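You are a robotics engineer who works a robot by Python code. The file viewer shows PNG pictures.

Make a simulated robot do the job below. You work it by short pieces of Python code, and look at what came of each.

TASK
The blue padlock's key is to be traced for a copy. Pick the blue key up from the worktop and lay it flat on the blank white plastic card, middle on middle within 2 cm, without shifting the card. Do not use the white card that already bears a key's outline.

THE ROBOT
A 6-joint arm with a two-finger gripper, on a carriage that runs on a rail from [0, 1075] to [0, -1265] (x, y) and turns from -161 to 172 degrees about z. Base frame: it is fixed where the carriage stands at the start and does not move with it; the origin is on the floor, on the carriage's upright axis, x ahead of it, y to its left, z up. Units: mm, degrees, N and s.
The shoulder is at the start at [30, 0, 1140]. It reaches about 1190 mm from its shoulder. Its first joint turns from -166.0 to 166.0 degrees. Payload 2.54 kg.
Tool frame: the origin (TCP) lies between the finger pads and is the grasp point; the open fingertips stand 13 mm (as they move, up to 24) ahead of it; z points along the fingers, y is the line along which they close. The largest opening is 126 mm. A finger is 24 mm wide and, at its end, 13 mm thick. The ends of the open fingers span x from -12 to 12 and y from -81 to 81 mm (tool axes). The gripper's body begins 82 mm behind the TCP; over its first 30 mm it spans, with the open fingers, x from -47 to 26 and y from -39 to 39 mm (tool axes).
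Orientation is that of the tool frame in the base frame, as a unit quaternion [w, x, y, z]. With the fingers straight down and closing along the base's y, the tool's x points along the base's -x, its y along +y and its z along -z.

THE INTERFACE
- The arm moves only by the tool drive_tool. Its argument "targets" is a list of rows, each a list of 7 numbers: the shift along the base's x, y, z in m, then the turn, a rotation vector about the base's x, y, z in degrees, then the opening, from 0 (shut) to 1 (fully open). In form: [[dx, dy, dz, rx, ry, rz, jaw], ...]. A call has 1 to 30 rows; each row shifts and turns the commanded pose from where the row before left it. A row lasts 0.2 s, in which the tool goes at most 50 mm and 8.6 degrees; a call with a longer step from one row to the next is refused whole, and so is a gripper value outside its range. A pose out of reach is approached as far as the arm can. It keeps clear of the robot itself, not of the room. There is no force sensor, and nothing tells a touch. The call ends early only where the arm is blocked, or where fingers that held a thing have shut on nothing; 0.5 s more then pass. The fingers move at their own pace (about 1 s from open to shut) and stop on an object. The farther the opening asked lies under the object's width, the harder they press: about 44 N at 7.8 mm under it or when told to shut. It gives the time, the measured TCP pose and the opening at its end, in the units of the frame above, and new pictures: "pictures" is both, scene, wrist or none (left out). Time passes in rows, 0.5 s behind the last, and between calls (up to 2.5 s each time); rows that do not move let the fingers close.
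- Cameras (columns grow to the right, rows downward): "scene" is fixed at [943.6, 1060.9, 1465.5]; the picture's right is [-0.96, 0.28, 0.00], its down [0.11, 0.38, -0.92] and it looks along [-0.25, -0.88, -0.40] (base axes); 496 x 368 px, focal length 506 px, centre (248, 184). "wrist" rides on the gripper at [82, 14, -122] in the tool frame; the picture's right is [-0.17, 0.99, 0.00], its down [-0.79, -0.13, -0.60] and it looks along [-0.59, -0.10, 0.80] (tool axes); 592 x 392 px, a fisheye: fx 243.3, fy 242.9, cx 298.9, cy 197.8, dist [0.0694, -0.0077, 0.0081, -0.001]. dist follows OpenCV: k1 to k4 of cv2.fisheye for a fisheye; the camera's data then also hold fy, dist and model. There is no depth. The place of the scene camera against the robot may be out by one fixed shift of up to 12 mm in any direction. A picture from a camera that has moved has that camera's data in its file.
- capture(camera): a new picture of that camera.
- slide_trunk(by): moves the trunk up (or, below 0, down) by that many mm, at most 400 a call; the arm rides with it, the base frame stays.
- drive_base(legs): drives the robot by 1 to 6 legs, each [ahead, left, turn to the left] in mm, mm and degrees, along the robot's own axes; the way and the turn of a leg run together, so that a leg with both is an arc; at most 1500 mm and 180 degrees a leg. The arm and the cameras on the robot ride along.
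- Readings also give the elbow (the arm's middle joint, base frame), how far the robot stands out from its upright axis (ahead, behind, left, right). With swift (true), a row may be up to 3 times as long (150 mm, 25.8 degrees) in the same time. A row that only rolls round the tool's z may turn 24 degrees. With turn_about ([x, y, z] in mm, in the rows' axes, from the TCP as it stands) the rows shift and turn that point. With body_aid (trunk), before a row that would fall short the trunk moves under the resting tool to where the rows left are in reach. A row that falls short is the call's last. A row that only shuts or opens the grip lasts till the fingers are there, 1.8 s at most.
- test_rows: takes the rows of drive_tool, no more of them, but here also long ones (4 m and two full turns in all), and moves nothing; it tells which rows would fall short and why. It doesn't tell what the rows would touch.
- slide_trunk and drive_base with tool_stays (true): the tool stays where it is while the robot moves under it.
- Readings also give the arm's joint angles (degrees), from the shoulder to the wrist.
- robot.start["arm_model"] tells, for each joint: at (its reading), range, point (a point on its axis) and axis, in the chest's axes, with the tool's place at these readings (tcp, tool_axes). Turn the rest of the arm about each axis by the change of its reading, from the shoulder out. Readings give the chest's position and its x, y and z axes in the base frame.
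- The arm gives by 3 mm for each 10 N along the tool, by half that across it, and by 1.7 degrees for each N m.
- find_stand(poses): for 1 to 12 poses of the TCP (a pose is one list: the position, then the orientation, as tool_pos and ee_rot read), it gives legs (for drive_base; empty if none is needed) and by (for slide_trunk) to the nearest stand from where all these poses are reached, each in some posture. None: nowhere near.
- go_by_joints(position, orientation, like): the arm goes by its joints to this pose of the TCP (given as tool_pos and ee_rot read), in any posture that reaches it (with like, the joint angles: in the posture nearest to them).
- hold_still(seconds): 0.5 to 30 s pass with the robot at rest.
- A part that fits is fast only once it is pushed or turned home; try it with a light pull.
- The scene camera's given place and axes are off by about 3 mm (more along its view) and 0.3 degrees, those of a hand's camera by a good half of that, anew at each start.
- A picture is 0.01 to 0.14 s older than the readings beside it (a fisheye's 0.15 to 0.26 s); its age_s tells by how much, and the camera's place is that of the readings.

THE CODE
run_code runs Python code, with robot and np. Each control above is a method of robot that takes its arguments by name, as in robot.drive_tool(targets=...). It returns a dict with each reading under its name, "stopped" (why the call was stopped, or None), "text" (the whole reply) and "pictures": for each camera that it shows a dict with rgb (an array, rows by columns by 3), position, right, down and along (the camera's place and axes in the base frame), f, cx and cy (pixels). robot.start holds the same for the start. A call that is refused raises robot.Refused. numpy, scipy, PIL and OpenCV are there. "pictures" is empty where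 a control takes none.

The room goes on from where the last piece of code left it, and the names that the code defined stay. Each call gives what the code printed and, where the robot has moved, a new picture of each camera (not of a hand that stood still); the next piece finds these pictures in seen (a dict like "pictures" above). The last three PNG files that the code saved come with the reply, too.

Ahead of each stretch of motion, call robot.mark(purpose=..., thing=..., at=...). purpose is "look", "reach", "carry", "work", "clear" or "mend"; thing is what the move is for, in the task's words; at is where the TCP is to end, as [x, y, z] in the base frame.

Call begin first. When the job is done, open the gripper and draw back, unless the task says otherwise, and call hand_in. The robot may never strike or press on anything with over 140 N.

Request:
begin()

```text
The code runs in /workdir/runs/start0.
time: 0.0
tool_pos: [318.5, -313.8, 1121.1]
ee_rot: [0.0, 0.001, 1.0, 0.0]
finger_gap: 124.7
joint angles: [47.5, -2.1, 0.0, 123.7, 0.0, 90.0, -47.5]
elbow: [17.5, 11.4, 1586.8]
trunk travel left (down, up): [-360.0, 130.0]
robot x, y, heading: [0.4, 0.6, -0.1]
stands out: [372.0, 238.0, 1305.0, 1495.0]
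chest position: [-0.3, 0.8, 1139.8]
chest axes: [[1.0, 0.0, 0.0], [0.0, 1.0, 0.0], [0.0, 0.0, 1.0]]
at 0 s; pictures: scene, wrist
```

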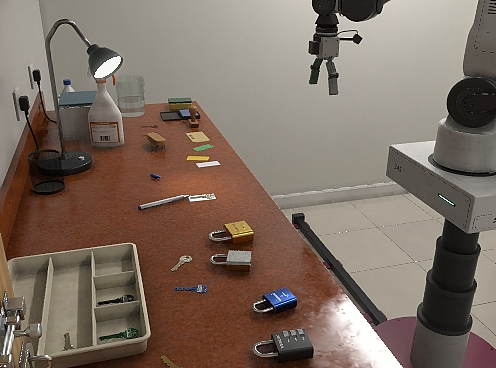

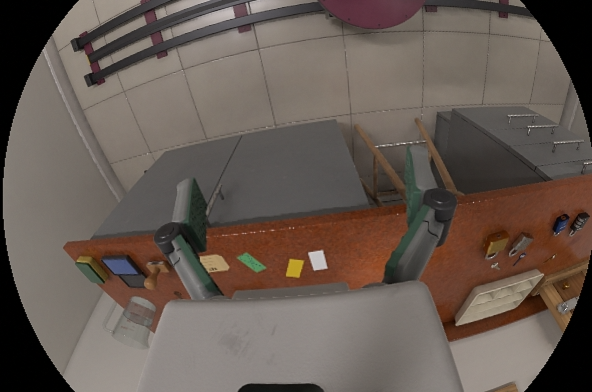

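```python
from PIL import Image
import cv2
print(robot.start.keys())
for k,v in robot.start.items():
    if k not in('pictures',): print(k, v)
for c,p in robot.start['pictures'].items():
    print(c,{k:v for k,v in p.items() if k!='rgb'})
S0=robot.start['pictures']['scene']; W0=robot.start['pictures']['wrist']
def crop(p,box,s,name):
    im=Image.fromarray(np.asarray(p['rgb']).astype(np.uint8)).crop(box)
    im=im.resize((im.width*s,im.height*s),Image.BICUBIC); im.save(name)
crop(S0,(0,0,496,368),3,'a.png')
crop(S0,(130,120,330,320),6,'b.png')
crop(W0,(0,0,592,392),3,'c.png')
```

```text
dict_keys(['stopped', 'text', 'time', 'tool_pos', 'ee_rot', 'finger_gap', 'joint angles', 'elbow', 'trunk travel left (down, up)', 'robot x, y, heading', 'stands out', 'chest position', 'chest axes', 'pictures', 'arm_model'])
stopped None
text time: 0.0
tool_pos: [318.5, -313.8, 1121.1]
ee_rot: [0.0, 0.001, 1.0, 0.0]
finger_gap: 124.7
joint angles: [47.5, -2.1, 0.0, 123.7, 0.0, 90.0, -47.5]
elbow: [17.5, 11.4, 1586.8]
trunk travel left (down, up): [-360.0, 130.0]
robot x, y, heading: [0.4, 0.6, -0.1]
stands out: [372.0, 238.0, 1305.0, 1495.0]
chest position: [-0.3, 0.8, 1139.8]
chest axes: [[1.0, 0.0, 0.0], [0.0, 1.0, 0.0], [0.0, 0.0, 1.0]]
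time 0.0
tool_pos [318.5, -313.8, 1121.1]
ee_rot [0.0, 0.001, 1.0, 0.0]
finger_gap 124.7
joint angles [47.5, -2.1, 0.0, 123.7, 0.0, 90.0, -47.5]
elbow [17.5, 11.4, 1586.8]
trunk travel left (down, up) [-360.0, 130.0]
robot x, y, heading [0.4, 0.6, -0.1]
stands out [372.0, 238.0, 1305.0, 1495.0]
chest position [-0.3, 0.8, 1139.8]
chest axes [[1.0, 0.0, 0.0], [0.0, 1.0, 0.0], [0.0, 0.0, 1.0]]
arm_model {'at': [47.51, -2.12, 0.0, 123.67, 0.0, 90.0, -47.52], 'range': [[-164.0, 164.0], [-52.0, 84.0], [0.0, 0.0], [28.0, 167.0], [-164.0, 164.0], [-115.0, 115.0], [-172.0, 172.0]], 'point': [[30.0, 0.0, -178.0], [30.0, 0.0, 0.0], [26.7, 3.7, 134.1], [18.8, 12.2, 446.9], [250.9, -241.2, 218.0], [318.4, -314.9, 218.0], [318.4, -314.9, 153.0]], 'axis': [[0.0, 0.0, -1.0], [0.0, 0.0, 0.0], [0.0, 0.0, 0.0], [0.0, 0.0, 0.0], [0.6754, -0.7374, 0.0], [0.7374, 0.6754, -0.0001], [0.0, -0.0001, -1.0]], 'slides': [False, False, False, False, False, False, False], 'tcp': [318.4, -314.9, -17.7], 'tool_axes': [[-1.0, 0.0, 0.0], [-0.0001, 1.0, -0.0001], [0.0, -0.0001, -1.0]]}
scene {'position': array([ 943.6, 1060.9, 1465.5]), 'right': array([-0.9608,  0.2772,  0.    ]), 'down': array([ 0.1104,  0.3825, -0.9173]), 'along': array([-0.2543, -0.8814, -0.3981]), 'f': 505.5, 'cx': 248.0, 'cy': 184.0, 'age_s': 0.034}
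wrist {'position': array([ 235.9, -301.4, 1244.5]), 'right': array([0.1671, 0.986 , 0.001 ]), 'down': array([ 0.7916, -0.1348,  0.596 ]), 'along': array([ 0.5878, -0.0987, -0.803 ]), 'f': 243.3, 'cx': 298.9, 'cy': 197.8, 'fy': 242.9, 'dist': array([ 0.0694, -0.0077,  0.0081, -0.001 ]), 'model': 'fisheye', 'age_s': 0.168}
at 0 s; pictures: a.png, b.png, c.png
```

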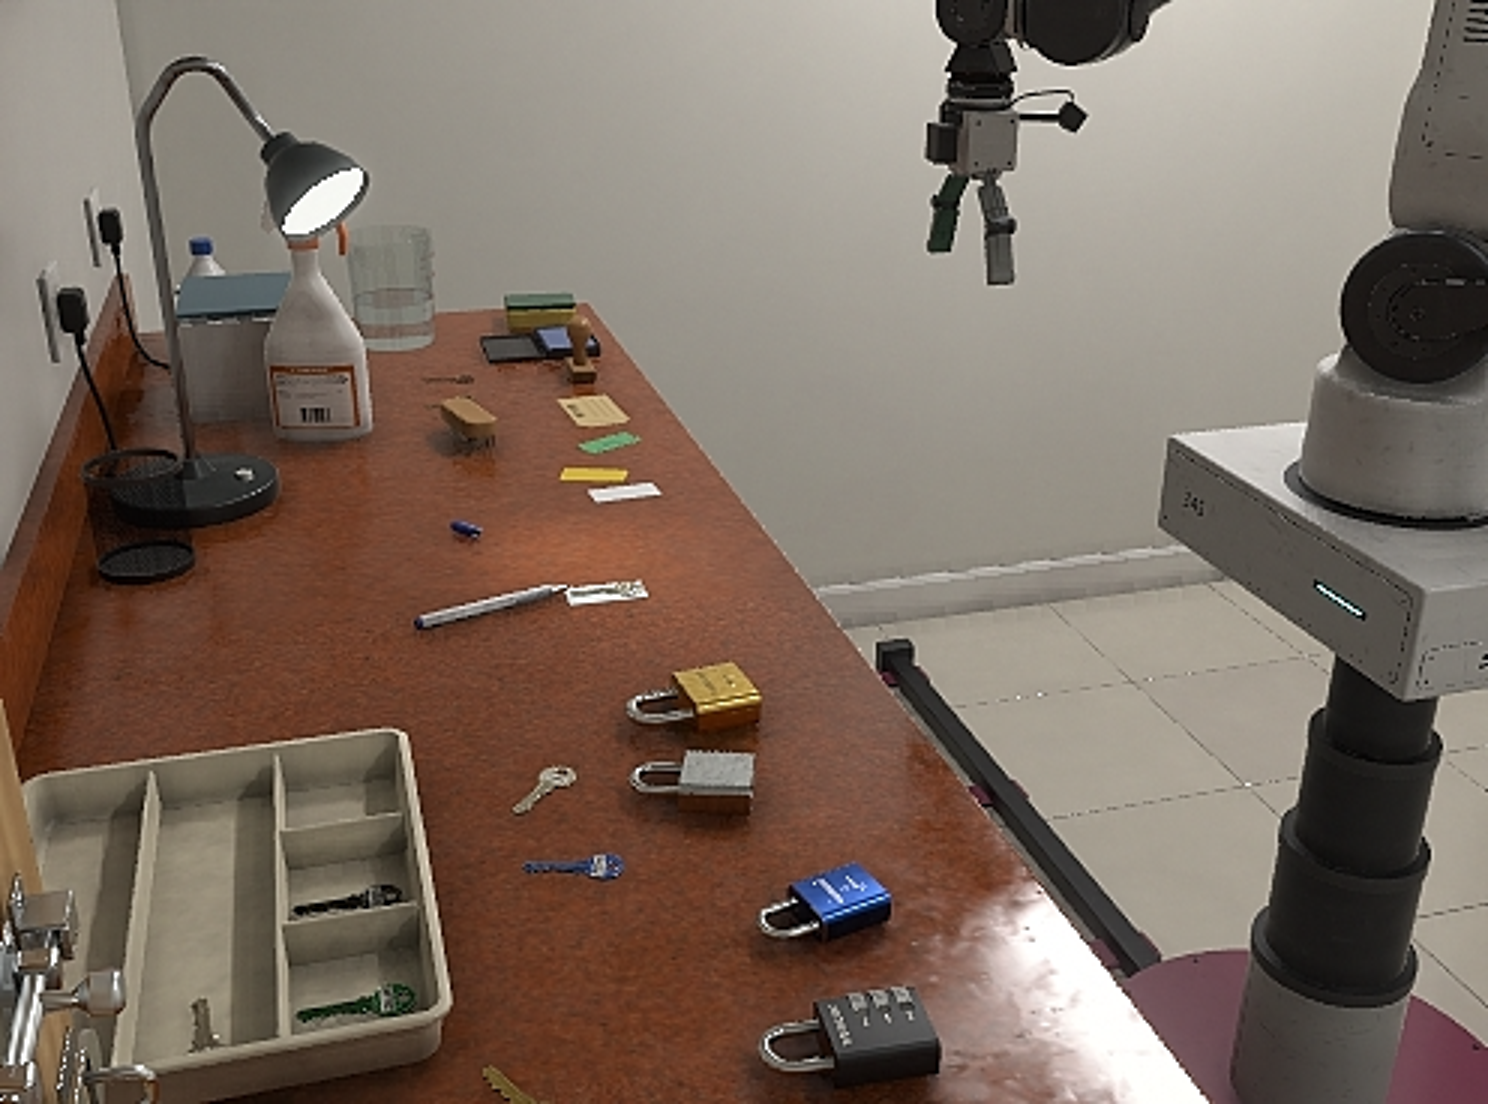

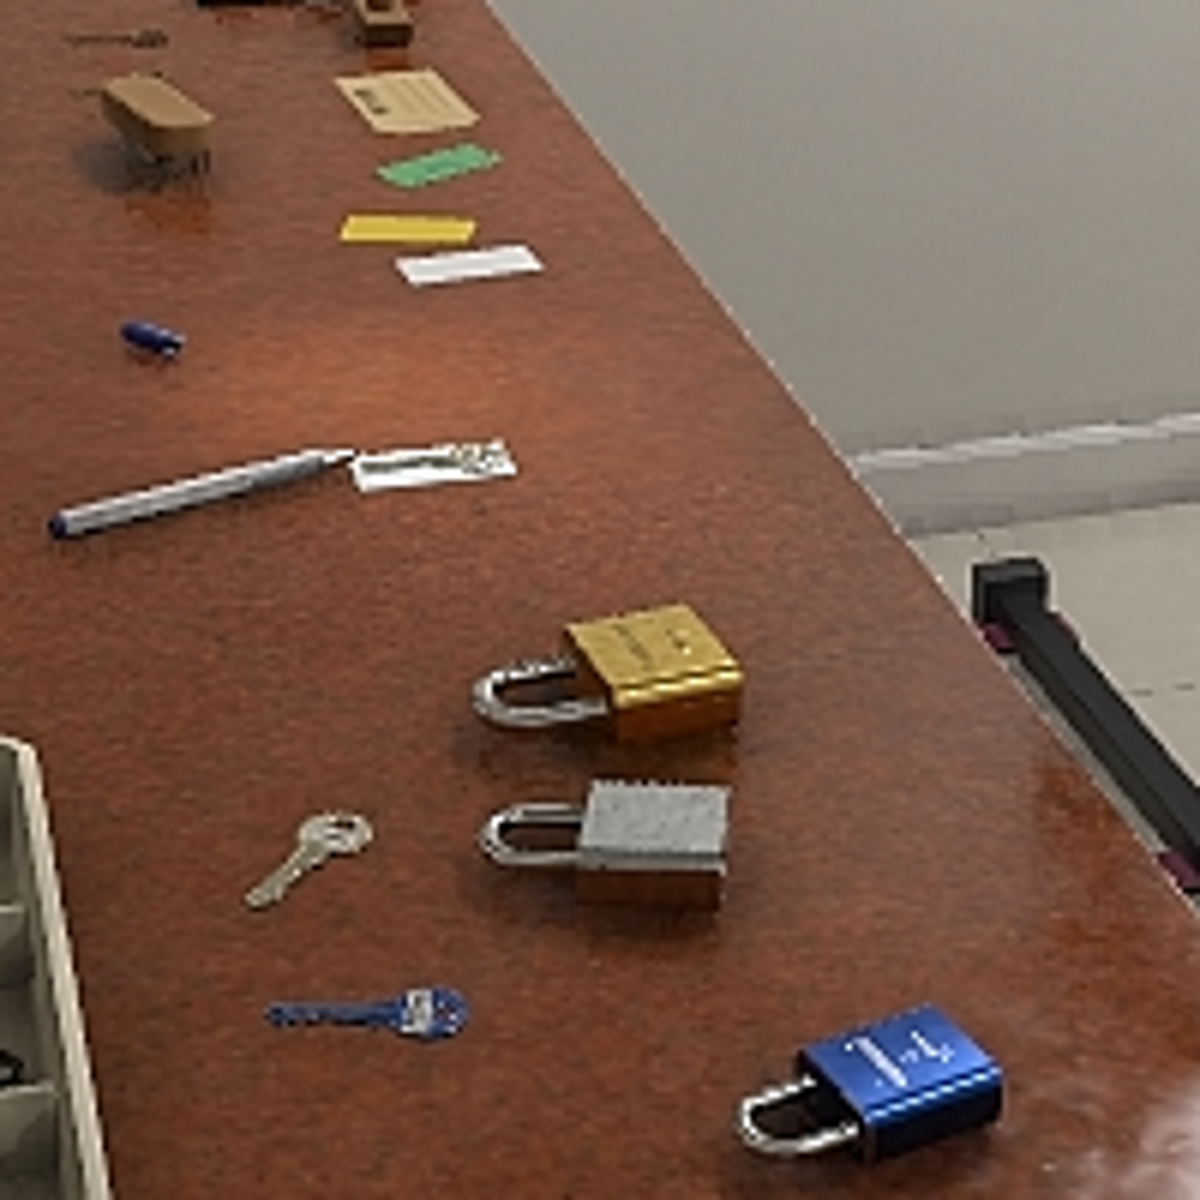

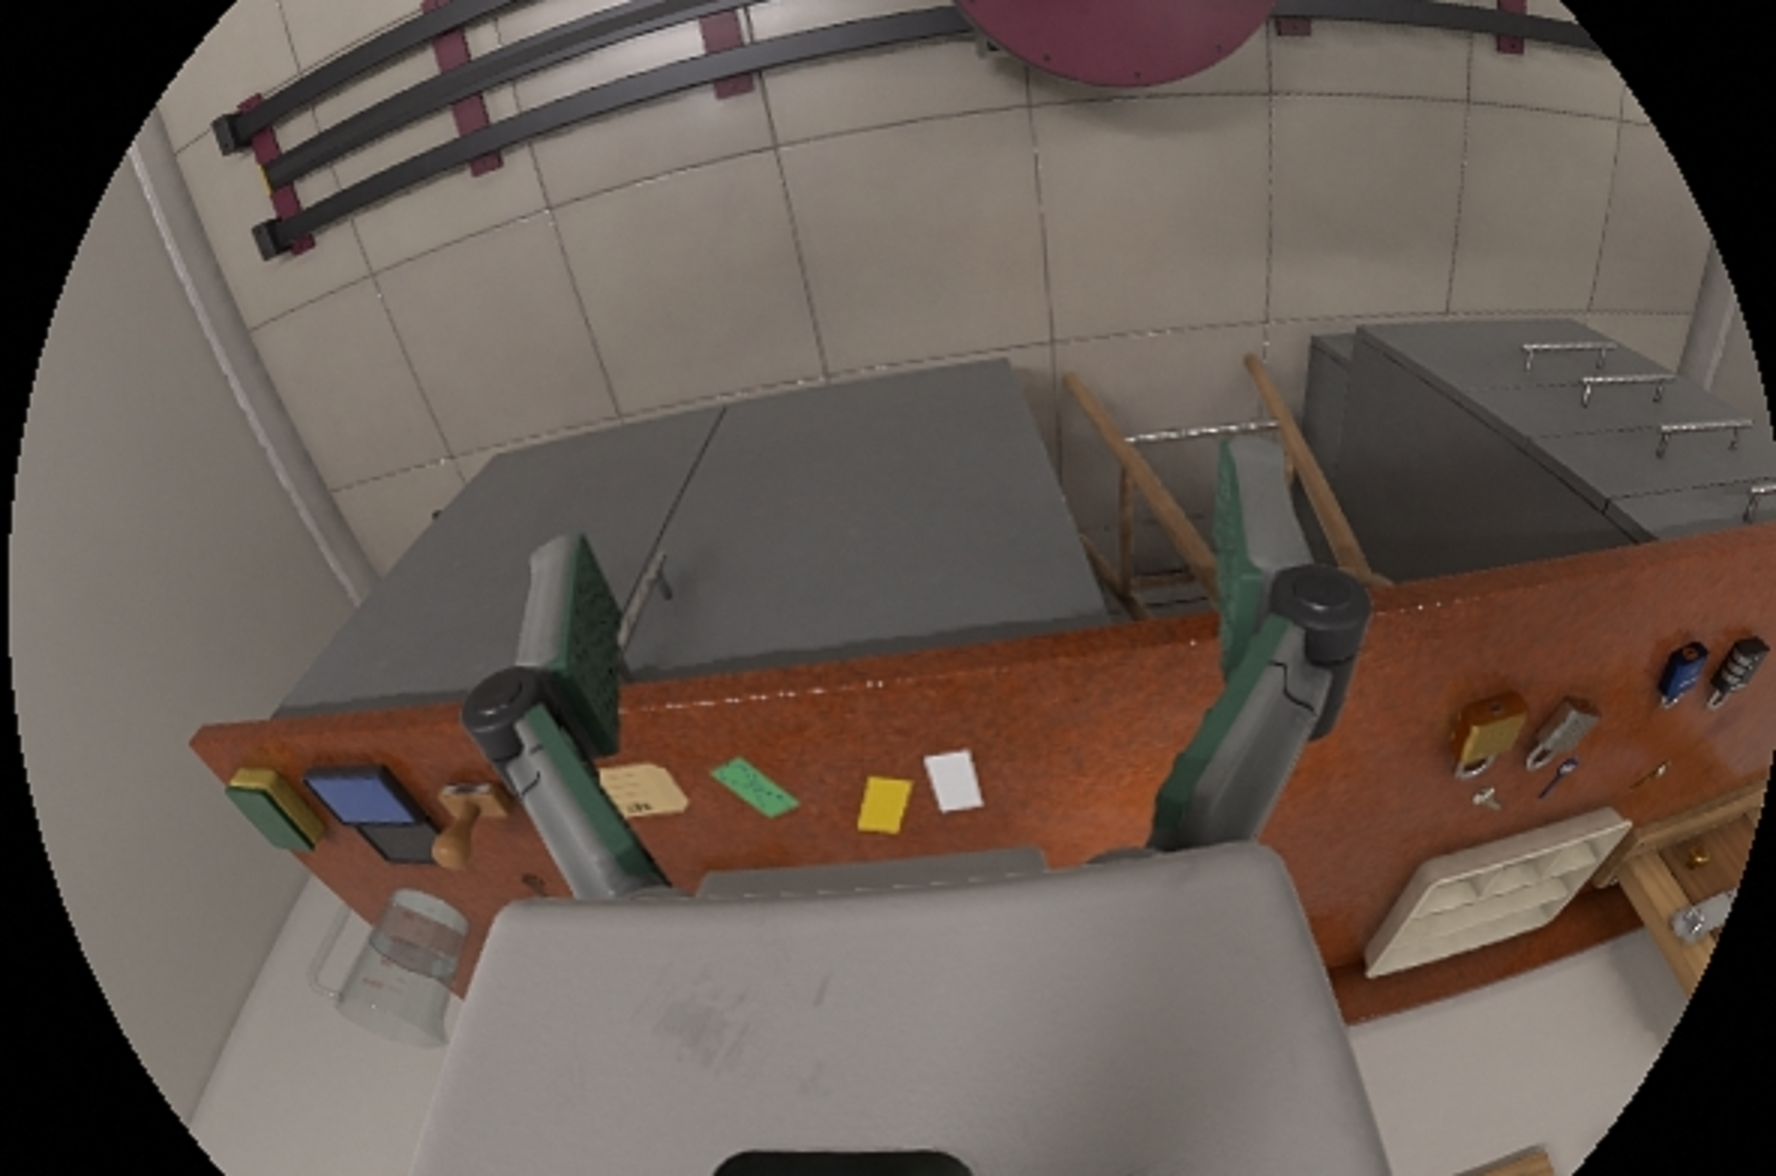

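```python
from scipy.spatial.transform import Rotation as Rot
def ray(p,u,v):
    if p.get('model')=='fisheye':
        x=(u-p['cx'])/p['f']; y=(v-p['cy'])/p['fy']; td=np.hypot(x,y); k=p['dist']; t=td
        for _ in range(30):
            f=t*(1+k[0]*t**2+k[1]*t**4+k[2]*t**6+k[3]*t**8)-td
            t-=f/(1+3*k[0]*t**2+5*k[1]*t**4+7*k[2]*t**6+9*k[3]*t**8)
        c=np.array([np.sin(t)*x/td,np.sin(t)*y/td,np.cos(t)])
    else:
        c=np.array([(u-p['cx'])/p['f'],(v-p['cy'])/p['f'],1.])
    d=c[0]*np.array(p['right'])+c[1]*np.array(p['down'])+c[2]*np.array(p['along'])
    return np.array(p['position'],float),d/np.linalg.norm(d)
def proj(p,X):
    d=np.array(X,float)-p['position']; c=np.array([d@p['right'],d@p['down'],d@p['along']])
    if p.get('model')=='fisheye':
        r=np.hypot(c[0],c[1]); t=np.arctan2(r,c[2]);k=p['dist']
        td=t*(1+k[0]*t**2+k[1]*t**4+k[2]*t**6+k[3]*t**8)
        return np.array([p['cx']+p['f']*td*c[0]/r,p['cy']+p['fy']*td*c[1]/r])
    return np.array([p['cx']+p['f']*c[0]/c[2],p['cy']+p['f']*c[1]/c[2]])
def tri(*rs):
    A=np.zeros((3,3));b=np.zeros(3)
    for o,d in rs:
        M=np.eye(3)-np.outer(d,d);A+=M;b+=M@o
    X=np.linalg.solve(A,b)
    return X,[float(np.linalg.norm(np.cross(X-o,d))) for o,d in rs]
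def onz(p,u,v,z):
    o,d=ray(p,u,v); return o+d*(z-o[2])/d[2]
np.set_printoptions(precision=1,suppress=True)
pairs={'white':((130+470/6,120+265/6),(954/3,781/3)),
'yellow':((130+408/6,120+229/6),(885/3,804/3)),
'green':((130+438/6,120+165/6),(755/3,787/3)),
'keyhead':((130+435/6,120+1013/6),(1570/3,766/3)),
'keytip':((130+268/6,120+1016/6),(1540/3,797/3)),
'silverhead':((130+335/6,120+833/6),(1485/3,794/3)),
'corner':((588/3,303/3),(191/3,742/3))}
for k,(a,b) in pairs.items():
    for off in (0,.5):
        print(k,tri(ray(S0,a[0]-off,a[1]-off),ray(W0,b[0]-off,b[1]-off)))
```

```text
white (array([ 661.9, -332.5,  910.9]), [5.754904774258663, 5.75490477425882])
white (array([ 662.1, -334.1,  910.8]), [7.17887042095665, 7.178870420956734])
yellow (array([ 682.2, -387.7,  911.1]), [7.011061416533736, 7.0110614165338125])
yellow (array([ 682.5, -389.3,  910.9]), [8.46970943348114, 8.469709433481123])
green (array([ 647.8, -480.3,  911.1]), [7.210569730292493, 7.2105697302927725])
green (array([ 648.2, -482.1,  911. ]), [8.702691611692195, 8.702691611692238])
keyhead (array([805.9, 281.3, 909.8]), [1.3219330902732316, 1.3219330902731226])
keyhead (array([805.6, 279.2, 908.8]), [2.3631741981560475, 2.3631741981560297])
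keytip (array([855.1, 267.2, 908. ]), [2.4285294102226462, 2.4285294102228074])
keytip (array([854.9, 265.2, 906.9]), [3.544992836668507, 3.5449928366683907])
silverhead (array([816.8, 172.8, 910.2]), [3.815409350847504, 3.815409350847706])
silverhead (array([816.6, 170.9, 909.4]), [4.984627408952338, 4.984627408952271])
corner (array([  557.2, -1082.5,   909.2]), [11.169107100019296, 11.169107100018755])
corner (array([  557.7, -1088.5,   908.4]), [12.838445019071447, 12.83844501907107])
at 0 s; pictures: none, as the robot has not moved
```

```python
for z in (900,905,910):
    print('z',z)
    for k,(a,b) in pairs.items(): print(' ',k,onz(S0,*a,z),onz(W0,*b,z))
z=908
print('card scene',[onz(S0,130+u/6,120+v/6,z) for u,v in[(394,260),(527,246),(545,268),(412,286)]])
print('card wrist',[onz(W0,u/3,v/3,z) for u,v in[(924,757),(968,750),(984,805),(941,812)]])
print('tray',[onz(S0,u/3,v/3,z) for u,v in[(440,1055),(400,790)]], [onz(S0,u/3,v/3,z+40) for u,v in[(450,1012),(405,730)]])
print('padlocks',[onz(S0,u/3,v/3,z) for u,v in[(632,790),(752,812),(757,930),(890,920)]])
print('lamp',onz(S0,190/3,495/3,z+10))
print(robot.find_stand(poses=[[820,280,910,0,0,1,0],[660,-330,910,0,0,1,0],[820,280,1050,0,0,1,0]]))
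crop(S0,(165,270,225,305),20,'a.png')
crop(W0,(490,235,550,285),16,'b.png')
```

```text
z 900
  white [ 657.4 -373.   900. ] [ 667.  -330.8  900. ]
  yellow [ 678.1 -433.9  900. ] [ 686.  -386.4  900. ]
  green [ 642.4 -530.1  900. ] [ 650.8 -480.4  900. ]
  keyhead [804.3 266.  900. ] [820.6 298.  900. ]
  keytip [855.4 252.9 900. ] [865.5 279.5 900. ]
  silverhead [816.7 151.2 900. ] [828.1 185.9 900. ]
  corner [  546.9 -1161.8   900. ] [  553. -1077.   900.]
z 905
  white [ 660.  -360.3  905. ] [ 660.7 -330.4  905. ]
  yellow [ 680.4 -420.6  905. ] [ 679.5 -385.2  905. ]
  green [ 645.1 -516.1  905. ] [ 644.8 -477.8  905. ]
  keyhead [805.5 273.  905. ] [812.1 289.3 905. ]
  keytip [856.2 260.1 905. ] [856.4 271.1 905. ]
  silverhead [817.8 159.2 905. ] [819.5 178.9 905. ]
  corner [  550.5 -1142.1   905. ] [  548.4 -1065.8   905. ]
z 910
  white [ 662.5 -347.6  910. ] [ 654.5 -329.9  910. ]
  yellow [ 682.8 -407.4  910. ] [ 673. -384.  910.]
  green [ 647.8 -502.   910. ] [ 638.7 -475.2  910. ]
  keyhead [806.8 280.  910. ] [803.6 280.6 910. ]
  keytip [857.  267.2 910. ] [847.3 262.7 910. ]
  silverhead [819.  167.3 910. ] [810.9 171.8 910. ]
  corner [  554.  -1122.4   910. ] [  543.8 -1054.5   910. ]
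card scene [array([ 697.2, -370.3,  908. ]), array([ 627.6, -371.1,  908. ]), array([ 625.9, -338. ,  908. ]), array([ 695.3, -332.3,  908. ])]
card wrist [array([ 626.4, -347.8,  908. ]), array([ 624.5, -316.6,  908. ]), array([ 690.4, -311. ,  908. ]), array([ 693. , -344.2,  908. ])]
tray [array([923.7, 417.9, 908. ]), array([924. , 151.5, 908. ])] [array([917.2, 434.2, 948. ]), array([916.4, 141.6, 948. ])]
padlocks [array([772.9, 195.1, 908. ]), array([702.2, 243.4, 908. ]), array([734.5, 363.8, 908. ]), array([656.2, 376.6, 908. ])]
lamp [1082.9 -440.3  918. ]
{'stopped': None, 'text': 'legs: [[0.0, 75.3, 0.0]]\nby: 0.0', 'legs': [[0.0, 75.3, 0.0]], 'by': 0.0, 'pictures': {}}
at 0 s; pictures: scene, wrist, a.png, b.png
```

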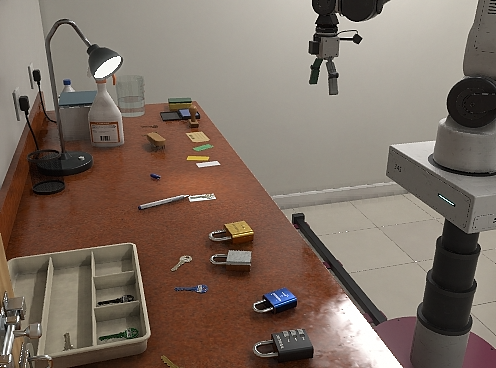

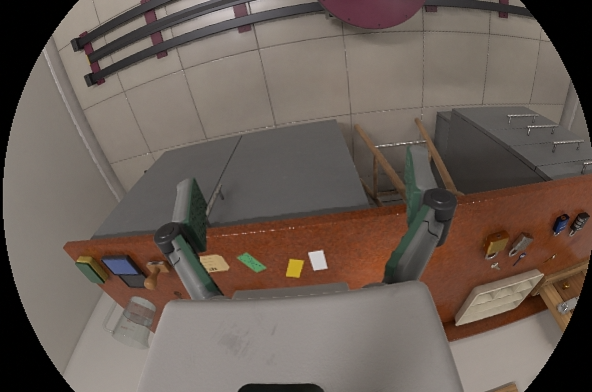

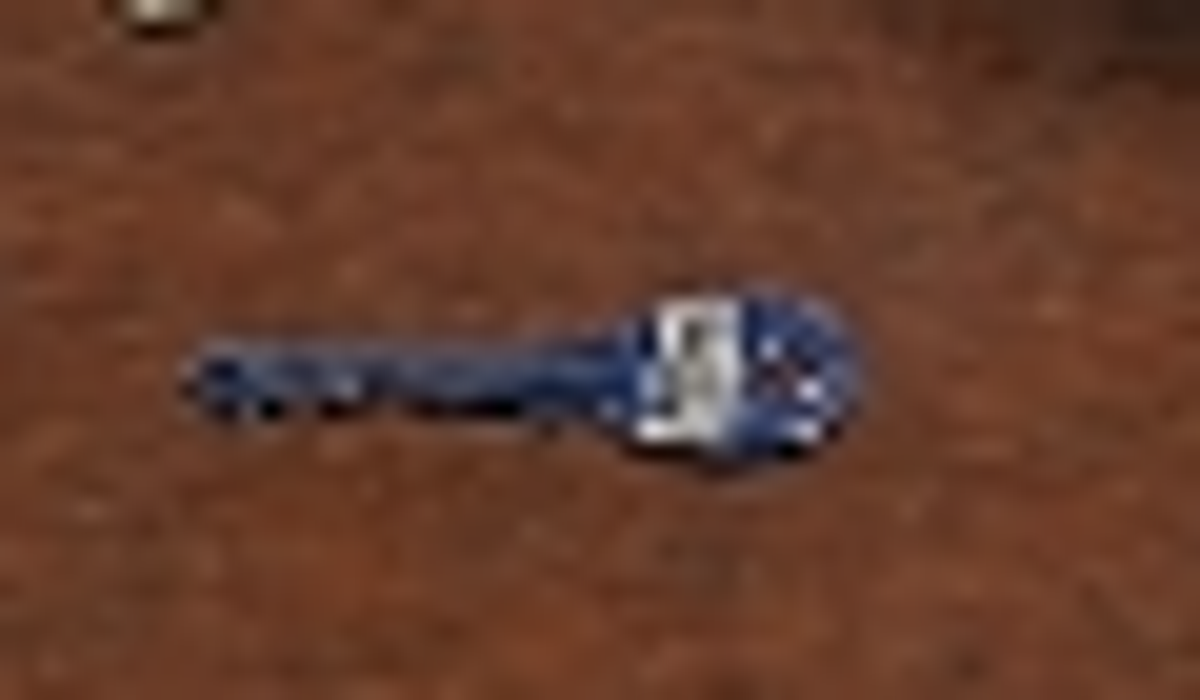

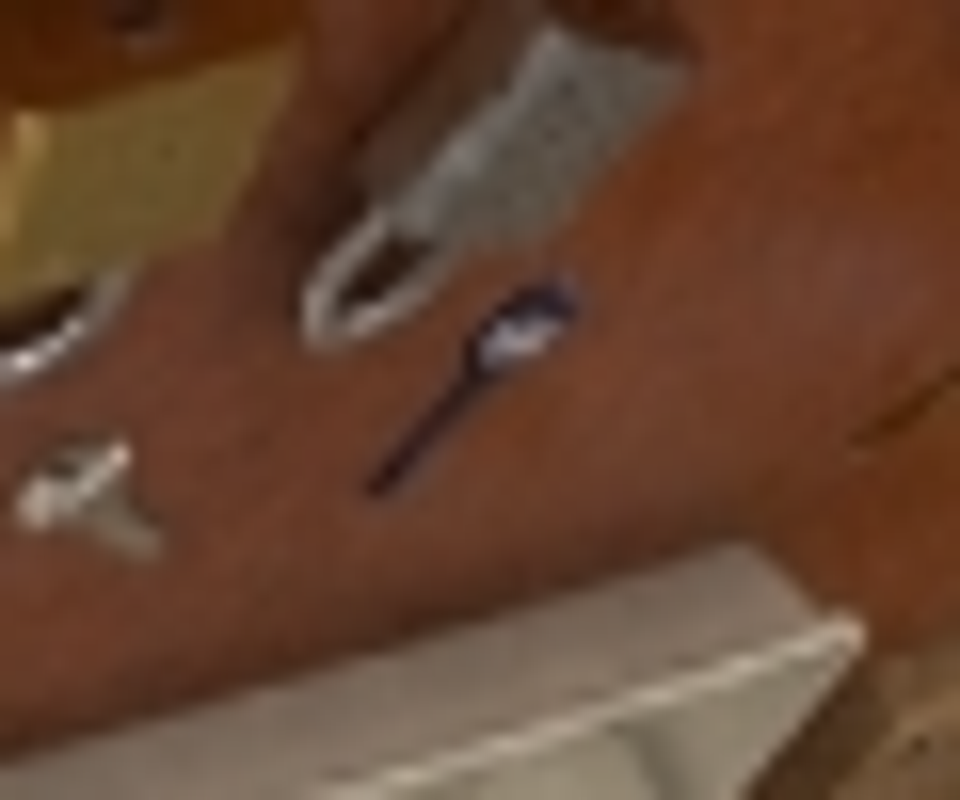

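```python
def prof(n):
    # smooth trapezoid, fractions at the rows' ends
    t=(np.arange(n)+.5)/n; v=np.minimum(1,np.minimum(t,1-t)/0.25); v=np.sin(v*np.pi/2)
    return np.cumsum(v)/v.sum()
def line_rows(d,yaw,j0,j1,n):
    s=prof(n); ds=np.diff(np.r_[0,s])
    return [[*(np.array(d,float)*k/1000).tolist(),0,0,float(yaw*k),float(j0+(j1-j0)*c)] for k,c in zip(ds,s)]
p0=np.array(robot.start['tool_pos'])
H1=np.array([800,278,1030.])
rows=line_rows(H1-p0,-15,1,0.38,22)
print(max(np.linalg.norm(r[:3]) for r in rows))
print(robot.test_rows(targets=rows+[[0.008,0,-0.105,0,0,0,.38],[0,0,.08,0,0,0,0],[-.17,-.61,0,0,0,19,0],[0,0,-.08,0,0,0,0]])['text'])
```

```text
0.0426232000837389
every row is in reach
at 0 s; pictures: scene, wrist
```

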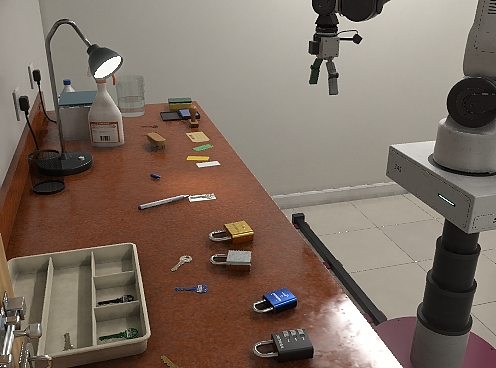

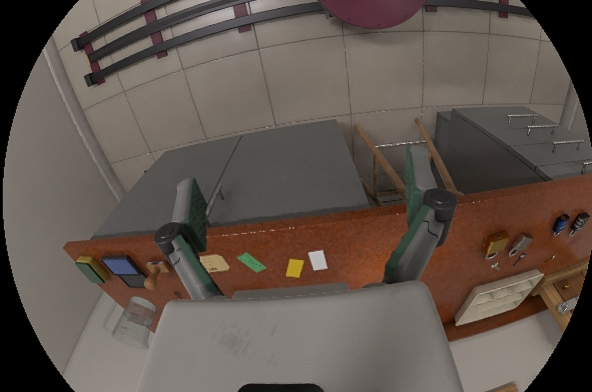

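```python
robot.mark(purpose="reach",thing="blue key",at=H1.tolist())
r1=robot.drive_tool(targets=rows,pictures="both"); print(r1['text'])
W1=robot.capture(camera='wrist')['pictures']['wrist']; S1=r1['pictures']['scene']
print({k:v for k,v in W1.items() if k!='rgb'})
crop(W1,(0,0,592,392),3,'a.png'); crop(S1,(100,100,330,330),5,'b.png')
```

```text
time: 5.0
tool_pos: [799.9, 276.8, 1029.7]
ee_rot: [0.002, 0.13, 0.992, -0.001]
finger_gap: 46.0
joint angles: [-19.9, 49.3, 0.0, 113.7, -0.3, 90.0, 34.7]
elbow: [348.7, 114.0, 1431.4]
joints allow a turn about the tool's z of: [130.0, -200.0]
trunk travel left (down, up): [-360.0, 130.0]
robot x, y, heading: [0.4, 0.6, -0.1]
stands out: [848.0, 238.0, 1305.0, 1495.0]
chest position: [-0.3, 0.8, 1139.9]
chest axes: [[1.0, 0.0, 0.0], [0.0, 1.0, 0.0], [0.0, 0.0, 1.0]]
{'position': array([ 722.6,  311.5, 1152. ]), 'right': array([ 0.4,  0.9, -0. ]), 'down': array([ 0.7, -0.3,  0.6]), 'along': array([ 0.5, -0.3, -0.8]), 'f': 243.3, 'cx': 298.9, 'cy': 197.8, 'fy': 242.9, 'dist': array([ 0.1, -0. ,  0. , -0. ]), 'model': 'fisheye', 'age_s': 0.167}
at 5 s; pictures: scene, wrist, a.png, b.png
```

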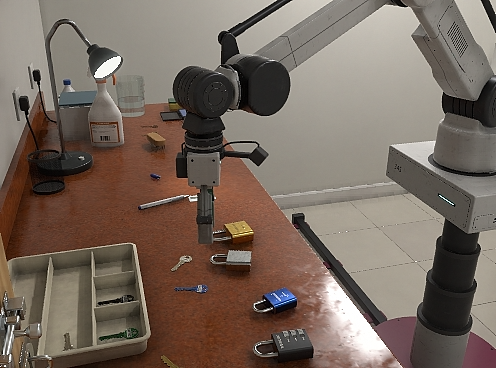

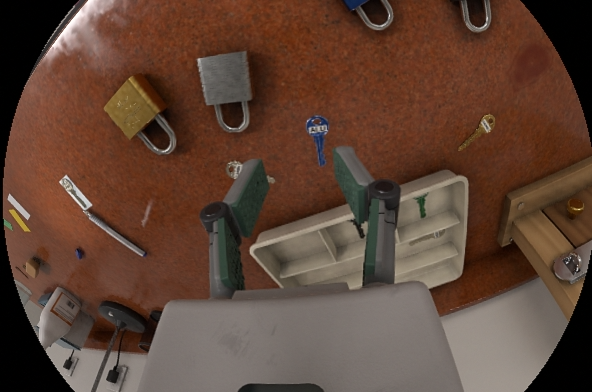

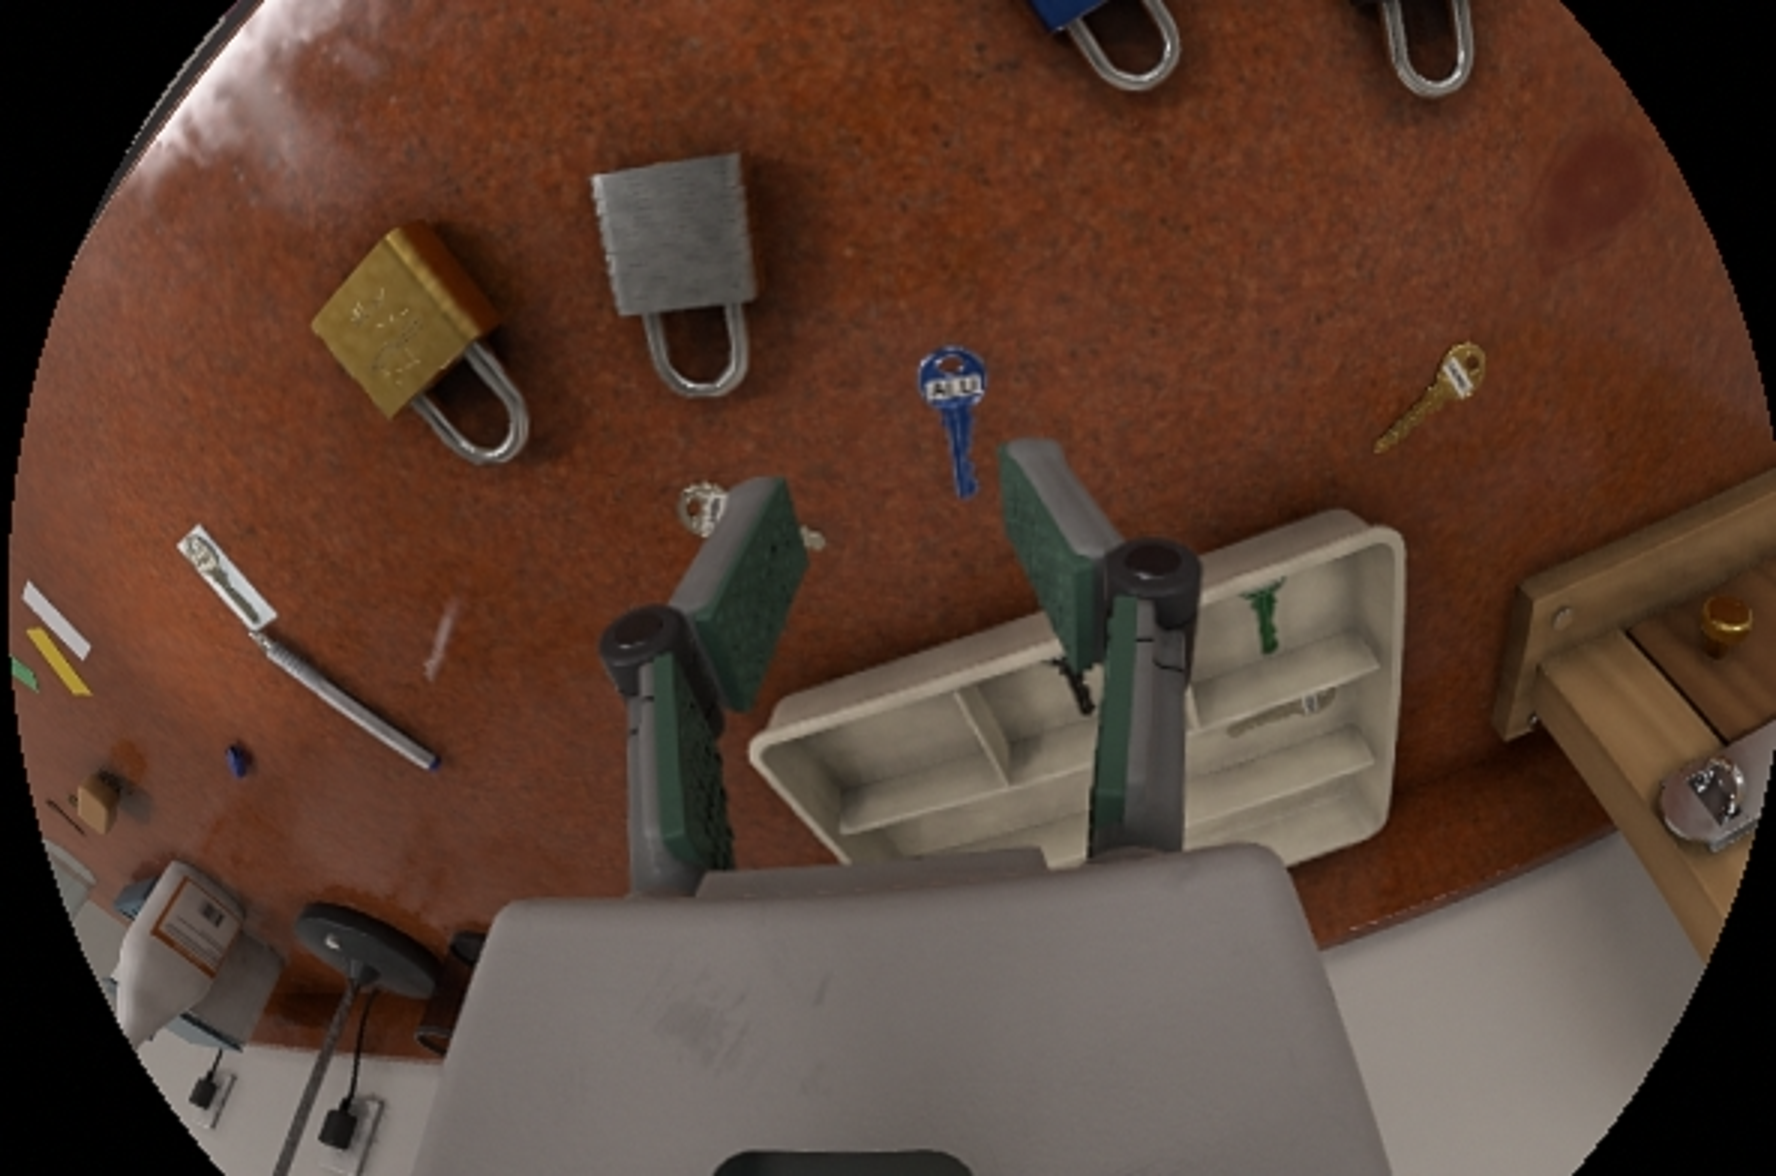

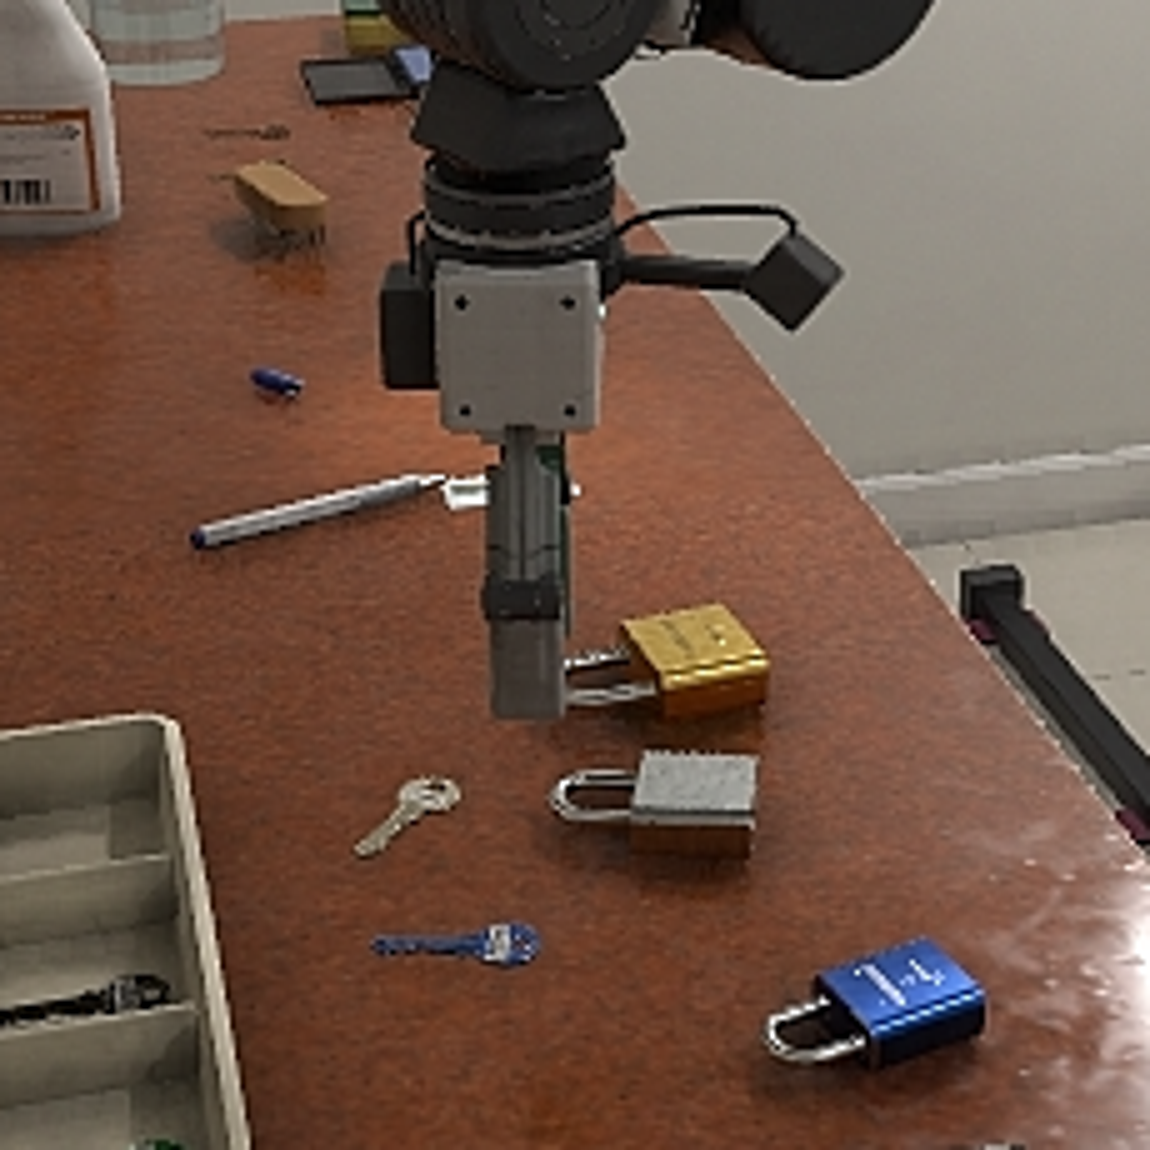

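```python
def P(u,v,s=3,o=(0,0),off=0.5): return (o[0]+u/s-off,o[1]+v/s-off)
for off in (0,.5):
    print('off',off)
    print('head',tri(ray(W0,*P(522,330,16,(490,235),off)),ray(W1,*P(952,378,off=off))))
    print('tip',tri(ray(W0,*P(368,497,16,(490,235),off)),ray(W1,*P(967,498,off=off))))
    print('card',tri(ray(W0,*P(954,781,off=off)),ray(W1,*P(56,621,off=off))))
    print('yellow',tri(ray(W0,*P(885,804,off=off)),ray(W1,*P(58,663,off=off))))
def toolR(r):
    q=r['ee_rot']; return Rot.from_quat([q[1],q[2],q[3],q[0]]).as_matrix()
def overlay(p,pts,box,s,name,off=0.5):
    im=np.array(Image.fromarray(np.asarray(p['rgb']).astype(np.uint8)).crop(box).resize(((box[2]-box[0])*s,(box[3]-box[1])*s),Image.BICUBIC))
    for X in pts:
        u,v=proj(p,X); cv2.circle(im,(int((u+off-box[0])*s),int((v+off-box[1])*s)),3,(255,255,0),-1)
    Image.fromarray(im).save(name)
def tips(r,zt=23):
    g=r['finger_gap']/2
    return [np.array(r['tool_pos'])+toolR(r)@np.array([x,s*(g+t),zt]) for x in(-12,12) for s in(-1,1) for t in (0,13)]
overlay(W1,tips(r1),(220,100,400,250),8,'a.png')
overlay(S1,tips(r1),(180,210,235,260),16,'b.png')
```

```text
off 0
head (array([814.7, 290.4, 902.7]), [1.310561494707807, 1.310561494707733])
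tip (array([863.8, 277. , 901.1]), [1.0504316995607332, 1.0504316995606193])
card (array([ 669. , -331. ,  898.5]), [0.0991672917819721, 0.09916729178158769])
yellow (array([ 688.9, -387.2,  899. ]), [0.9575958116080182, 0.9575958116077503])
off 0.5
head (array([814.7, 290. , 900.5]), [1.2984171724523923, 1.2984171724523361])
tip (array([864.1, 276.5, 898.8]), [0.9130035688084012, 0.913003568808251])
card (array([ 667.4, -331.9,  898.2]), [0.09430296849776779, 0.09430296849756623])
yellow (array([ 687.1, -388. ,  898.7]), [0.9600848990265616, 0.9600848990266084])
at 5 s; pictures: a.png, b.png
```

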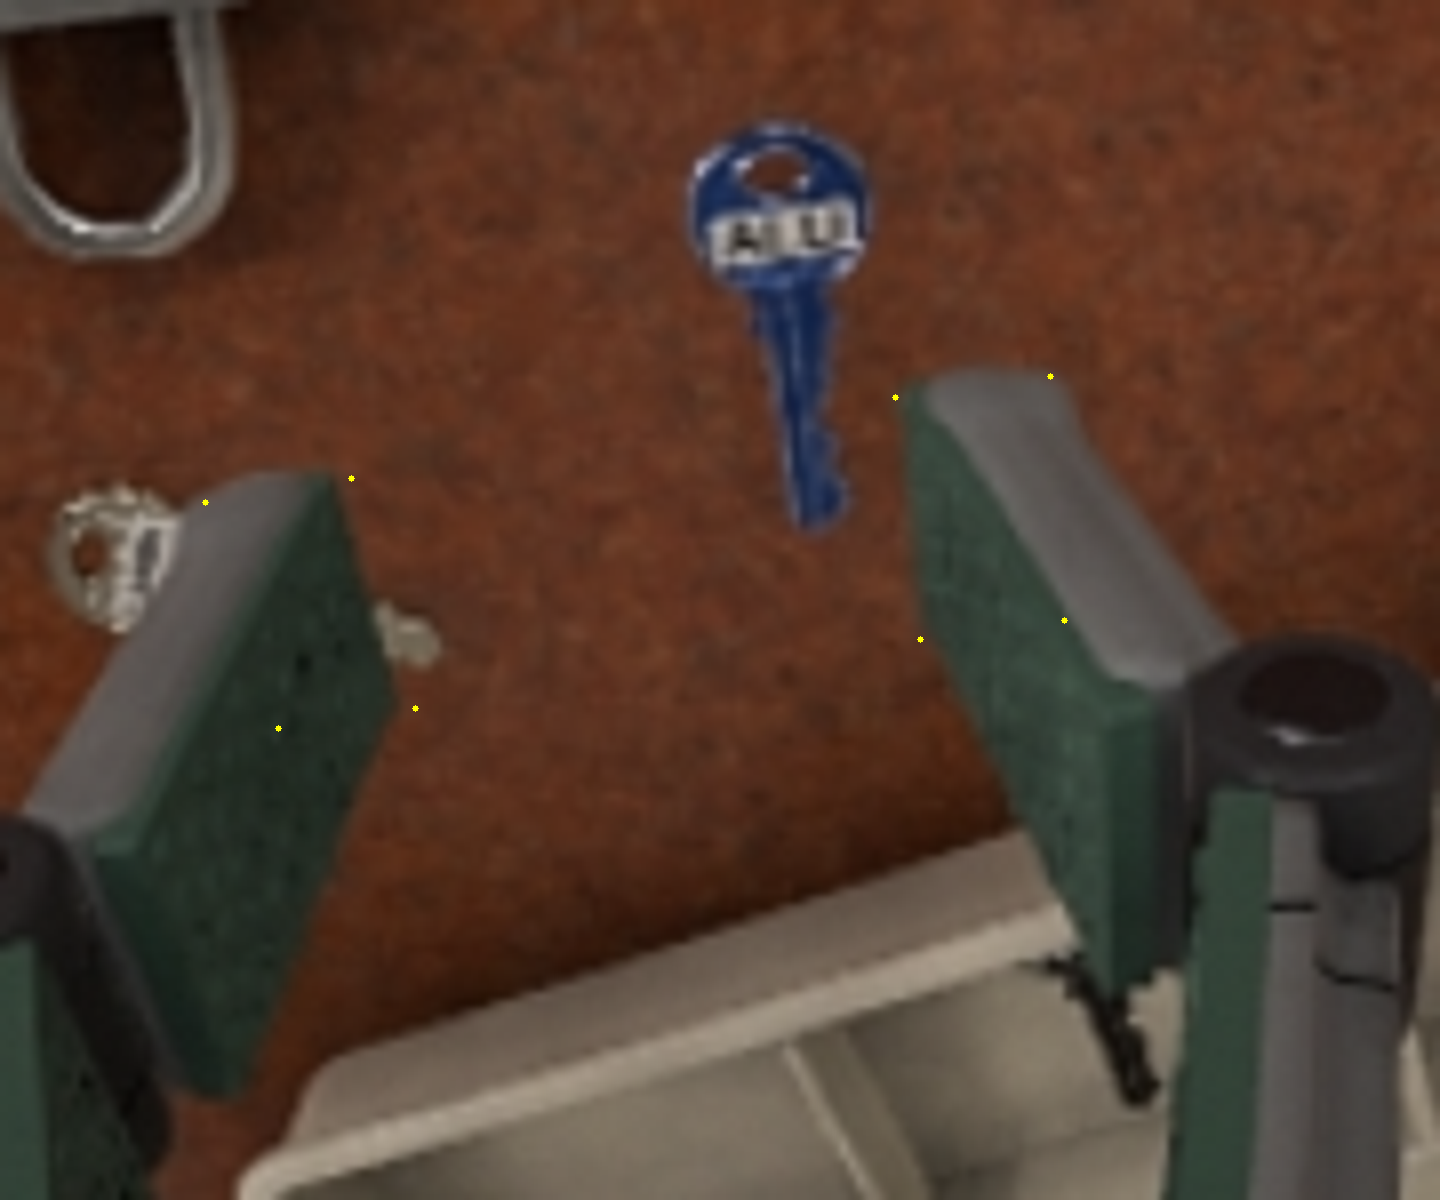

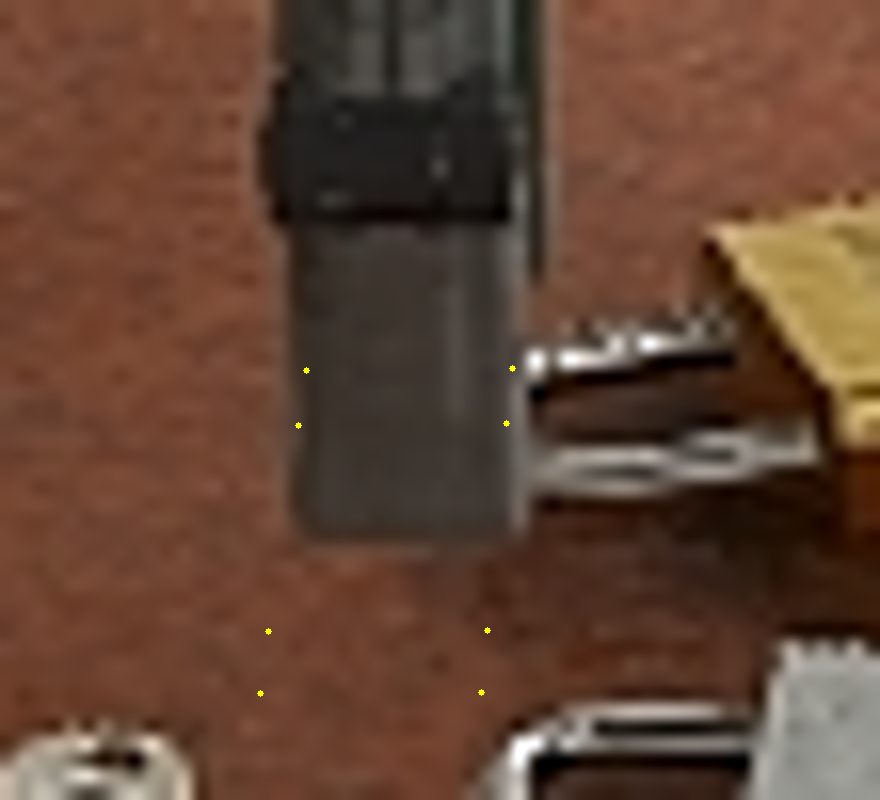

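```python
H2=np.array([815,290,948.])
robot.mark(purpose="reach",thing="blue key",at=H2.tolist())
r2=robot.drive_tool(targets=line_rows(H2-np.array(r1['tool_pos']),0,.38,.33,5),pictures="both"); print(r2['text'])
c2=robot.capture(camera='wrist'); W2=c2['pictures']['wrist']; S2=r2['pictures']['scene']; print(c2['text'])
overlay(W2,tips(r2),(220,100,400,250),8,'a.png'); crop(S2,(160,240,240,310),14,'b.png')
```

```text
time: 6.5
tool_pos: [815.7, 290.5, 947.7]
ee_rot: [0.002, 0.129, 0.992, -0.001]
finger_gap: 41.6
joint angles: [-20.4, 57.0, 0.0, 118.8, -0.3, 89.9, 35.2]
elbow: [383.2, 131.0, 1381.7]
joints allow a turn about the tool's z of: [130.0, -200.0]
trunk travel left (down, up): [-360.0, 130.0]
robot x, y, heading: [0.4, 0.6, -0.1]
stands out: [864.0, 238.0, 1305.0, 1495.0]
chest position: [-0.3, 0.8, 1139.9]
chest axes: [[1.0, 0.0, 0.0], [0.0, 1.0, 0.0], [0.0, 0.0, 1.0]]
taken
at 7 s; pictures: scene, wrist, a.png, b.png
```

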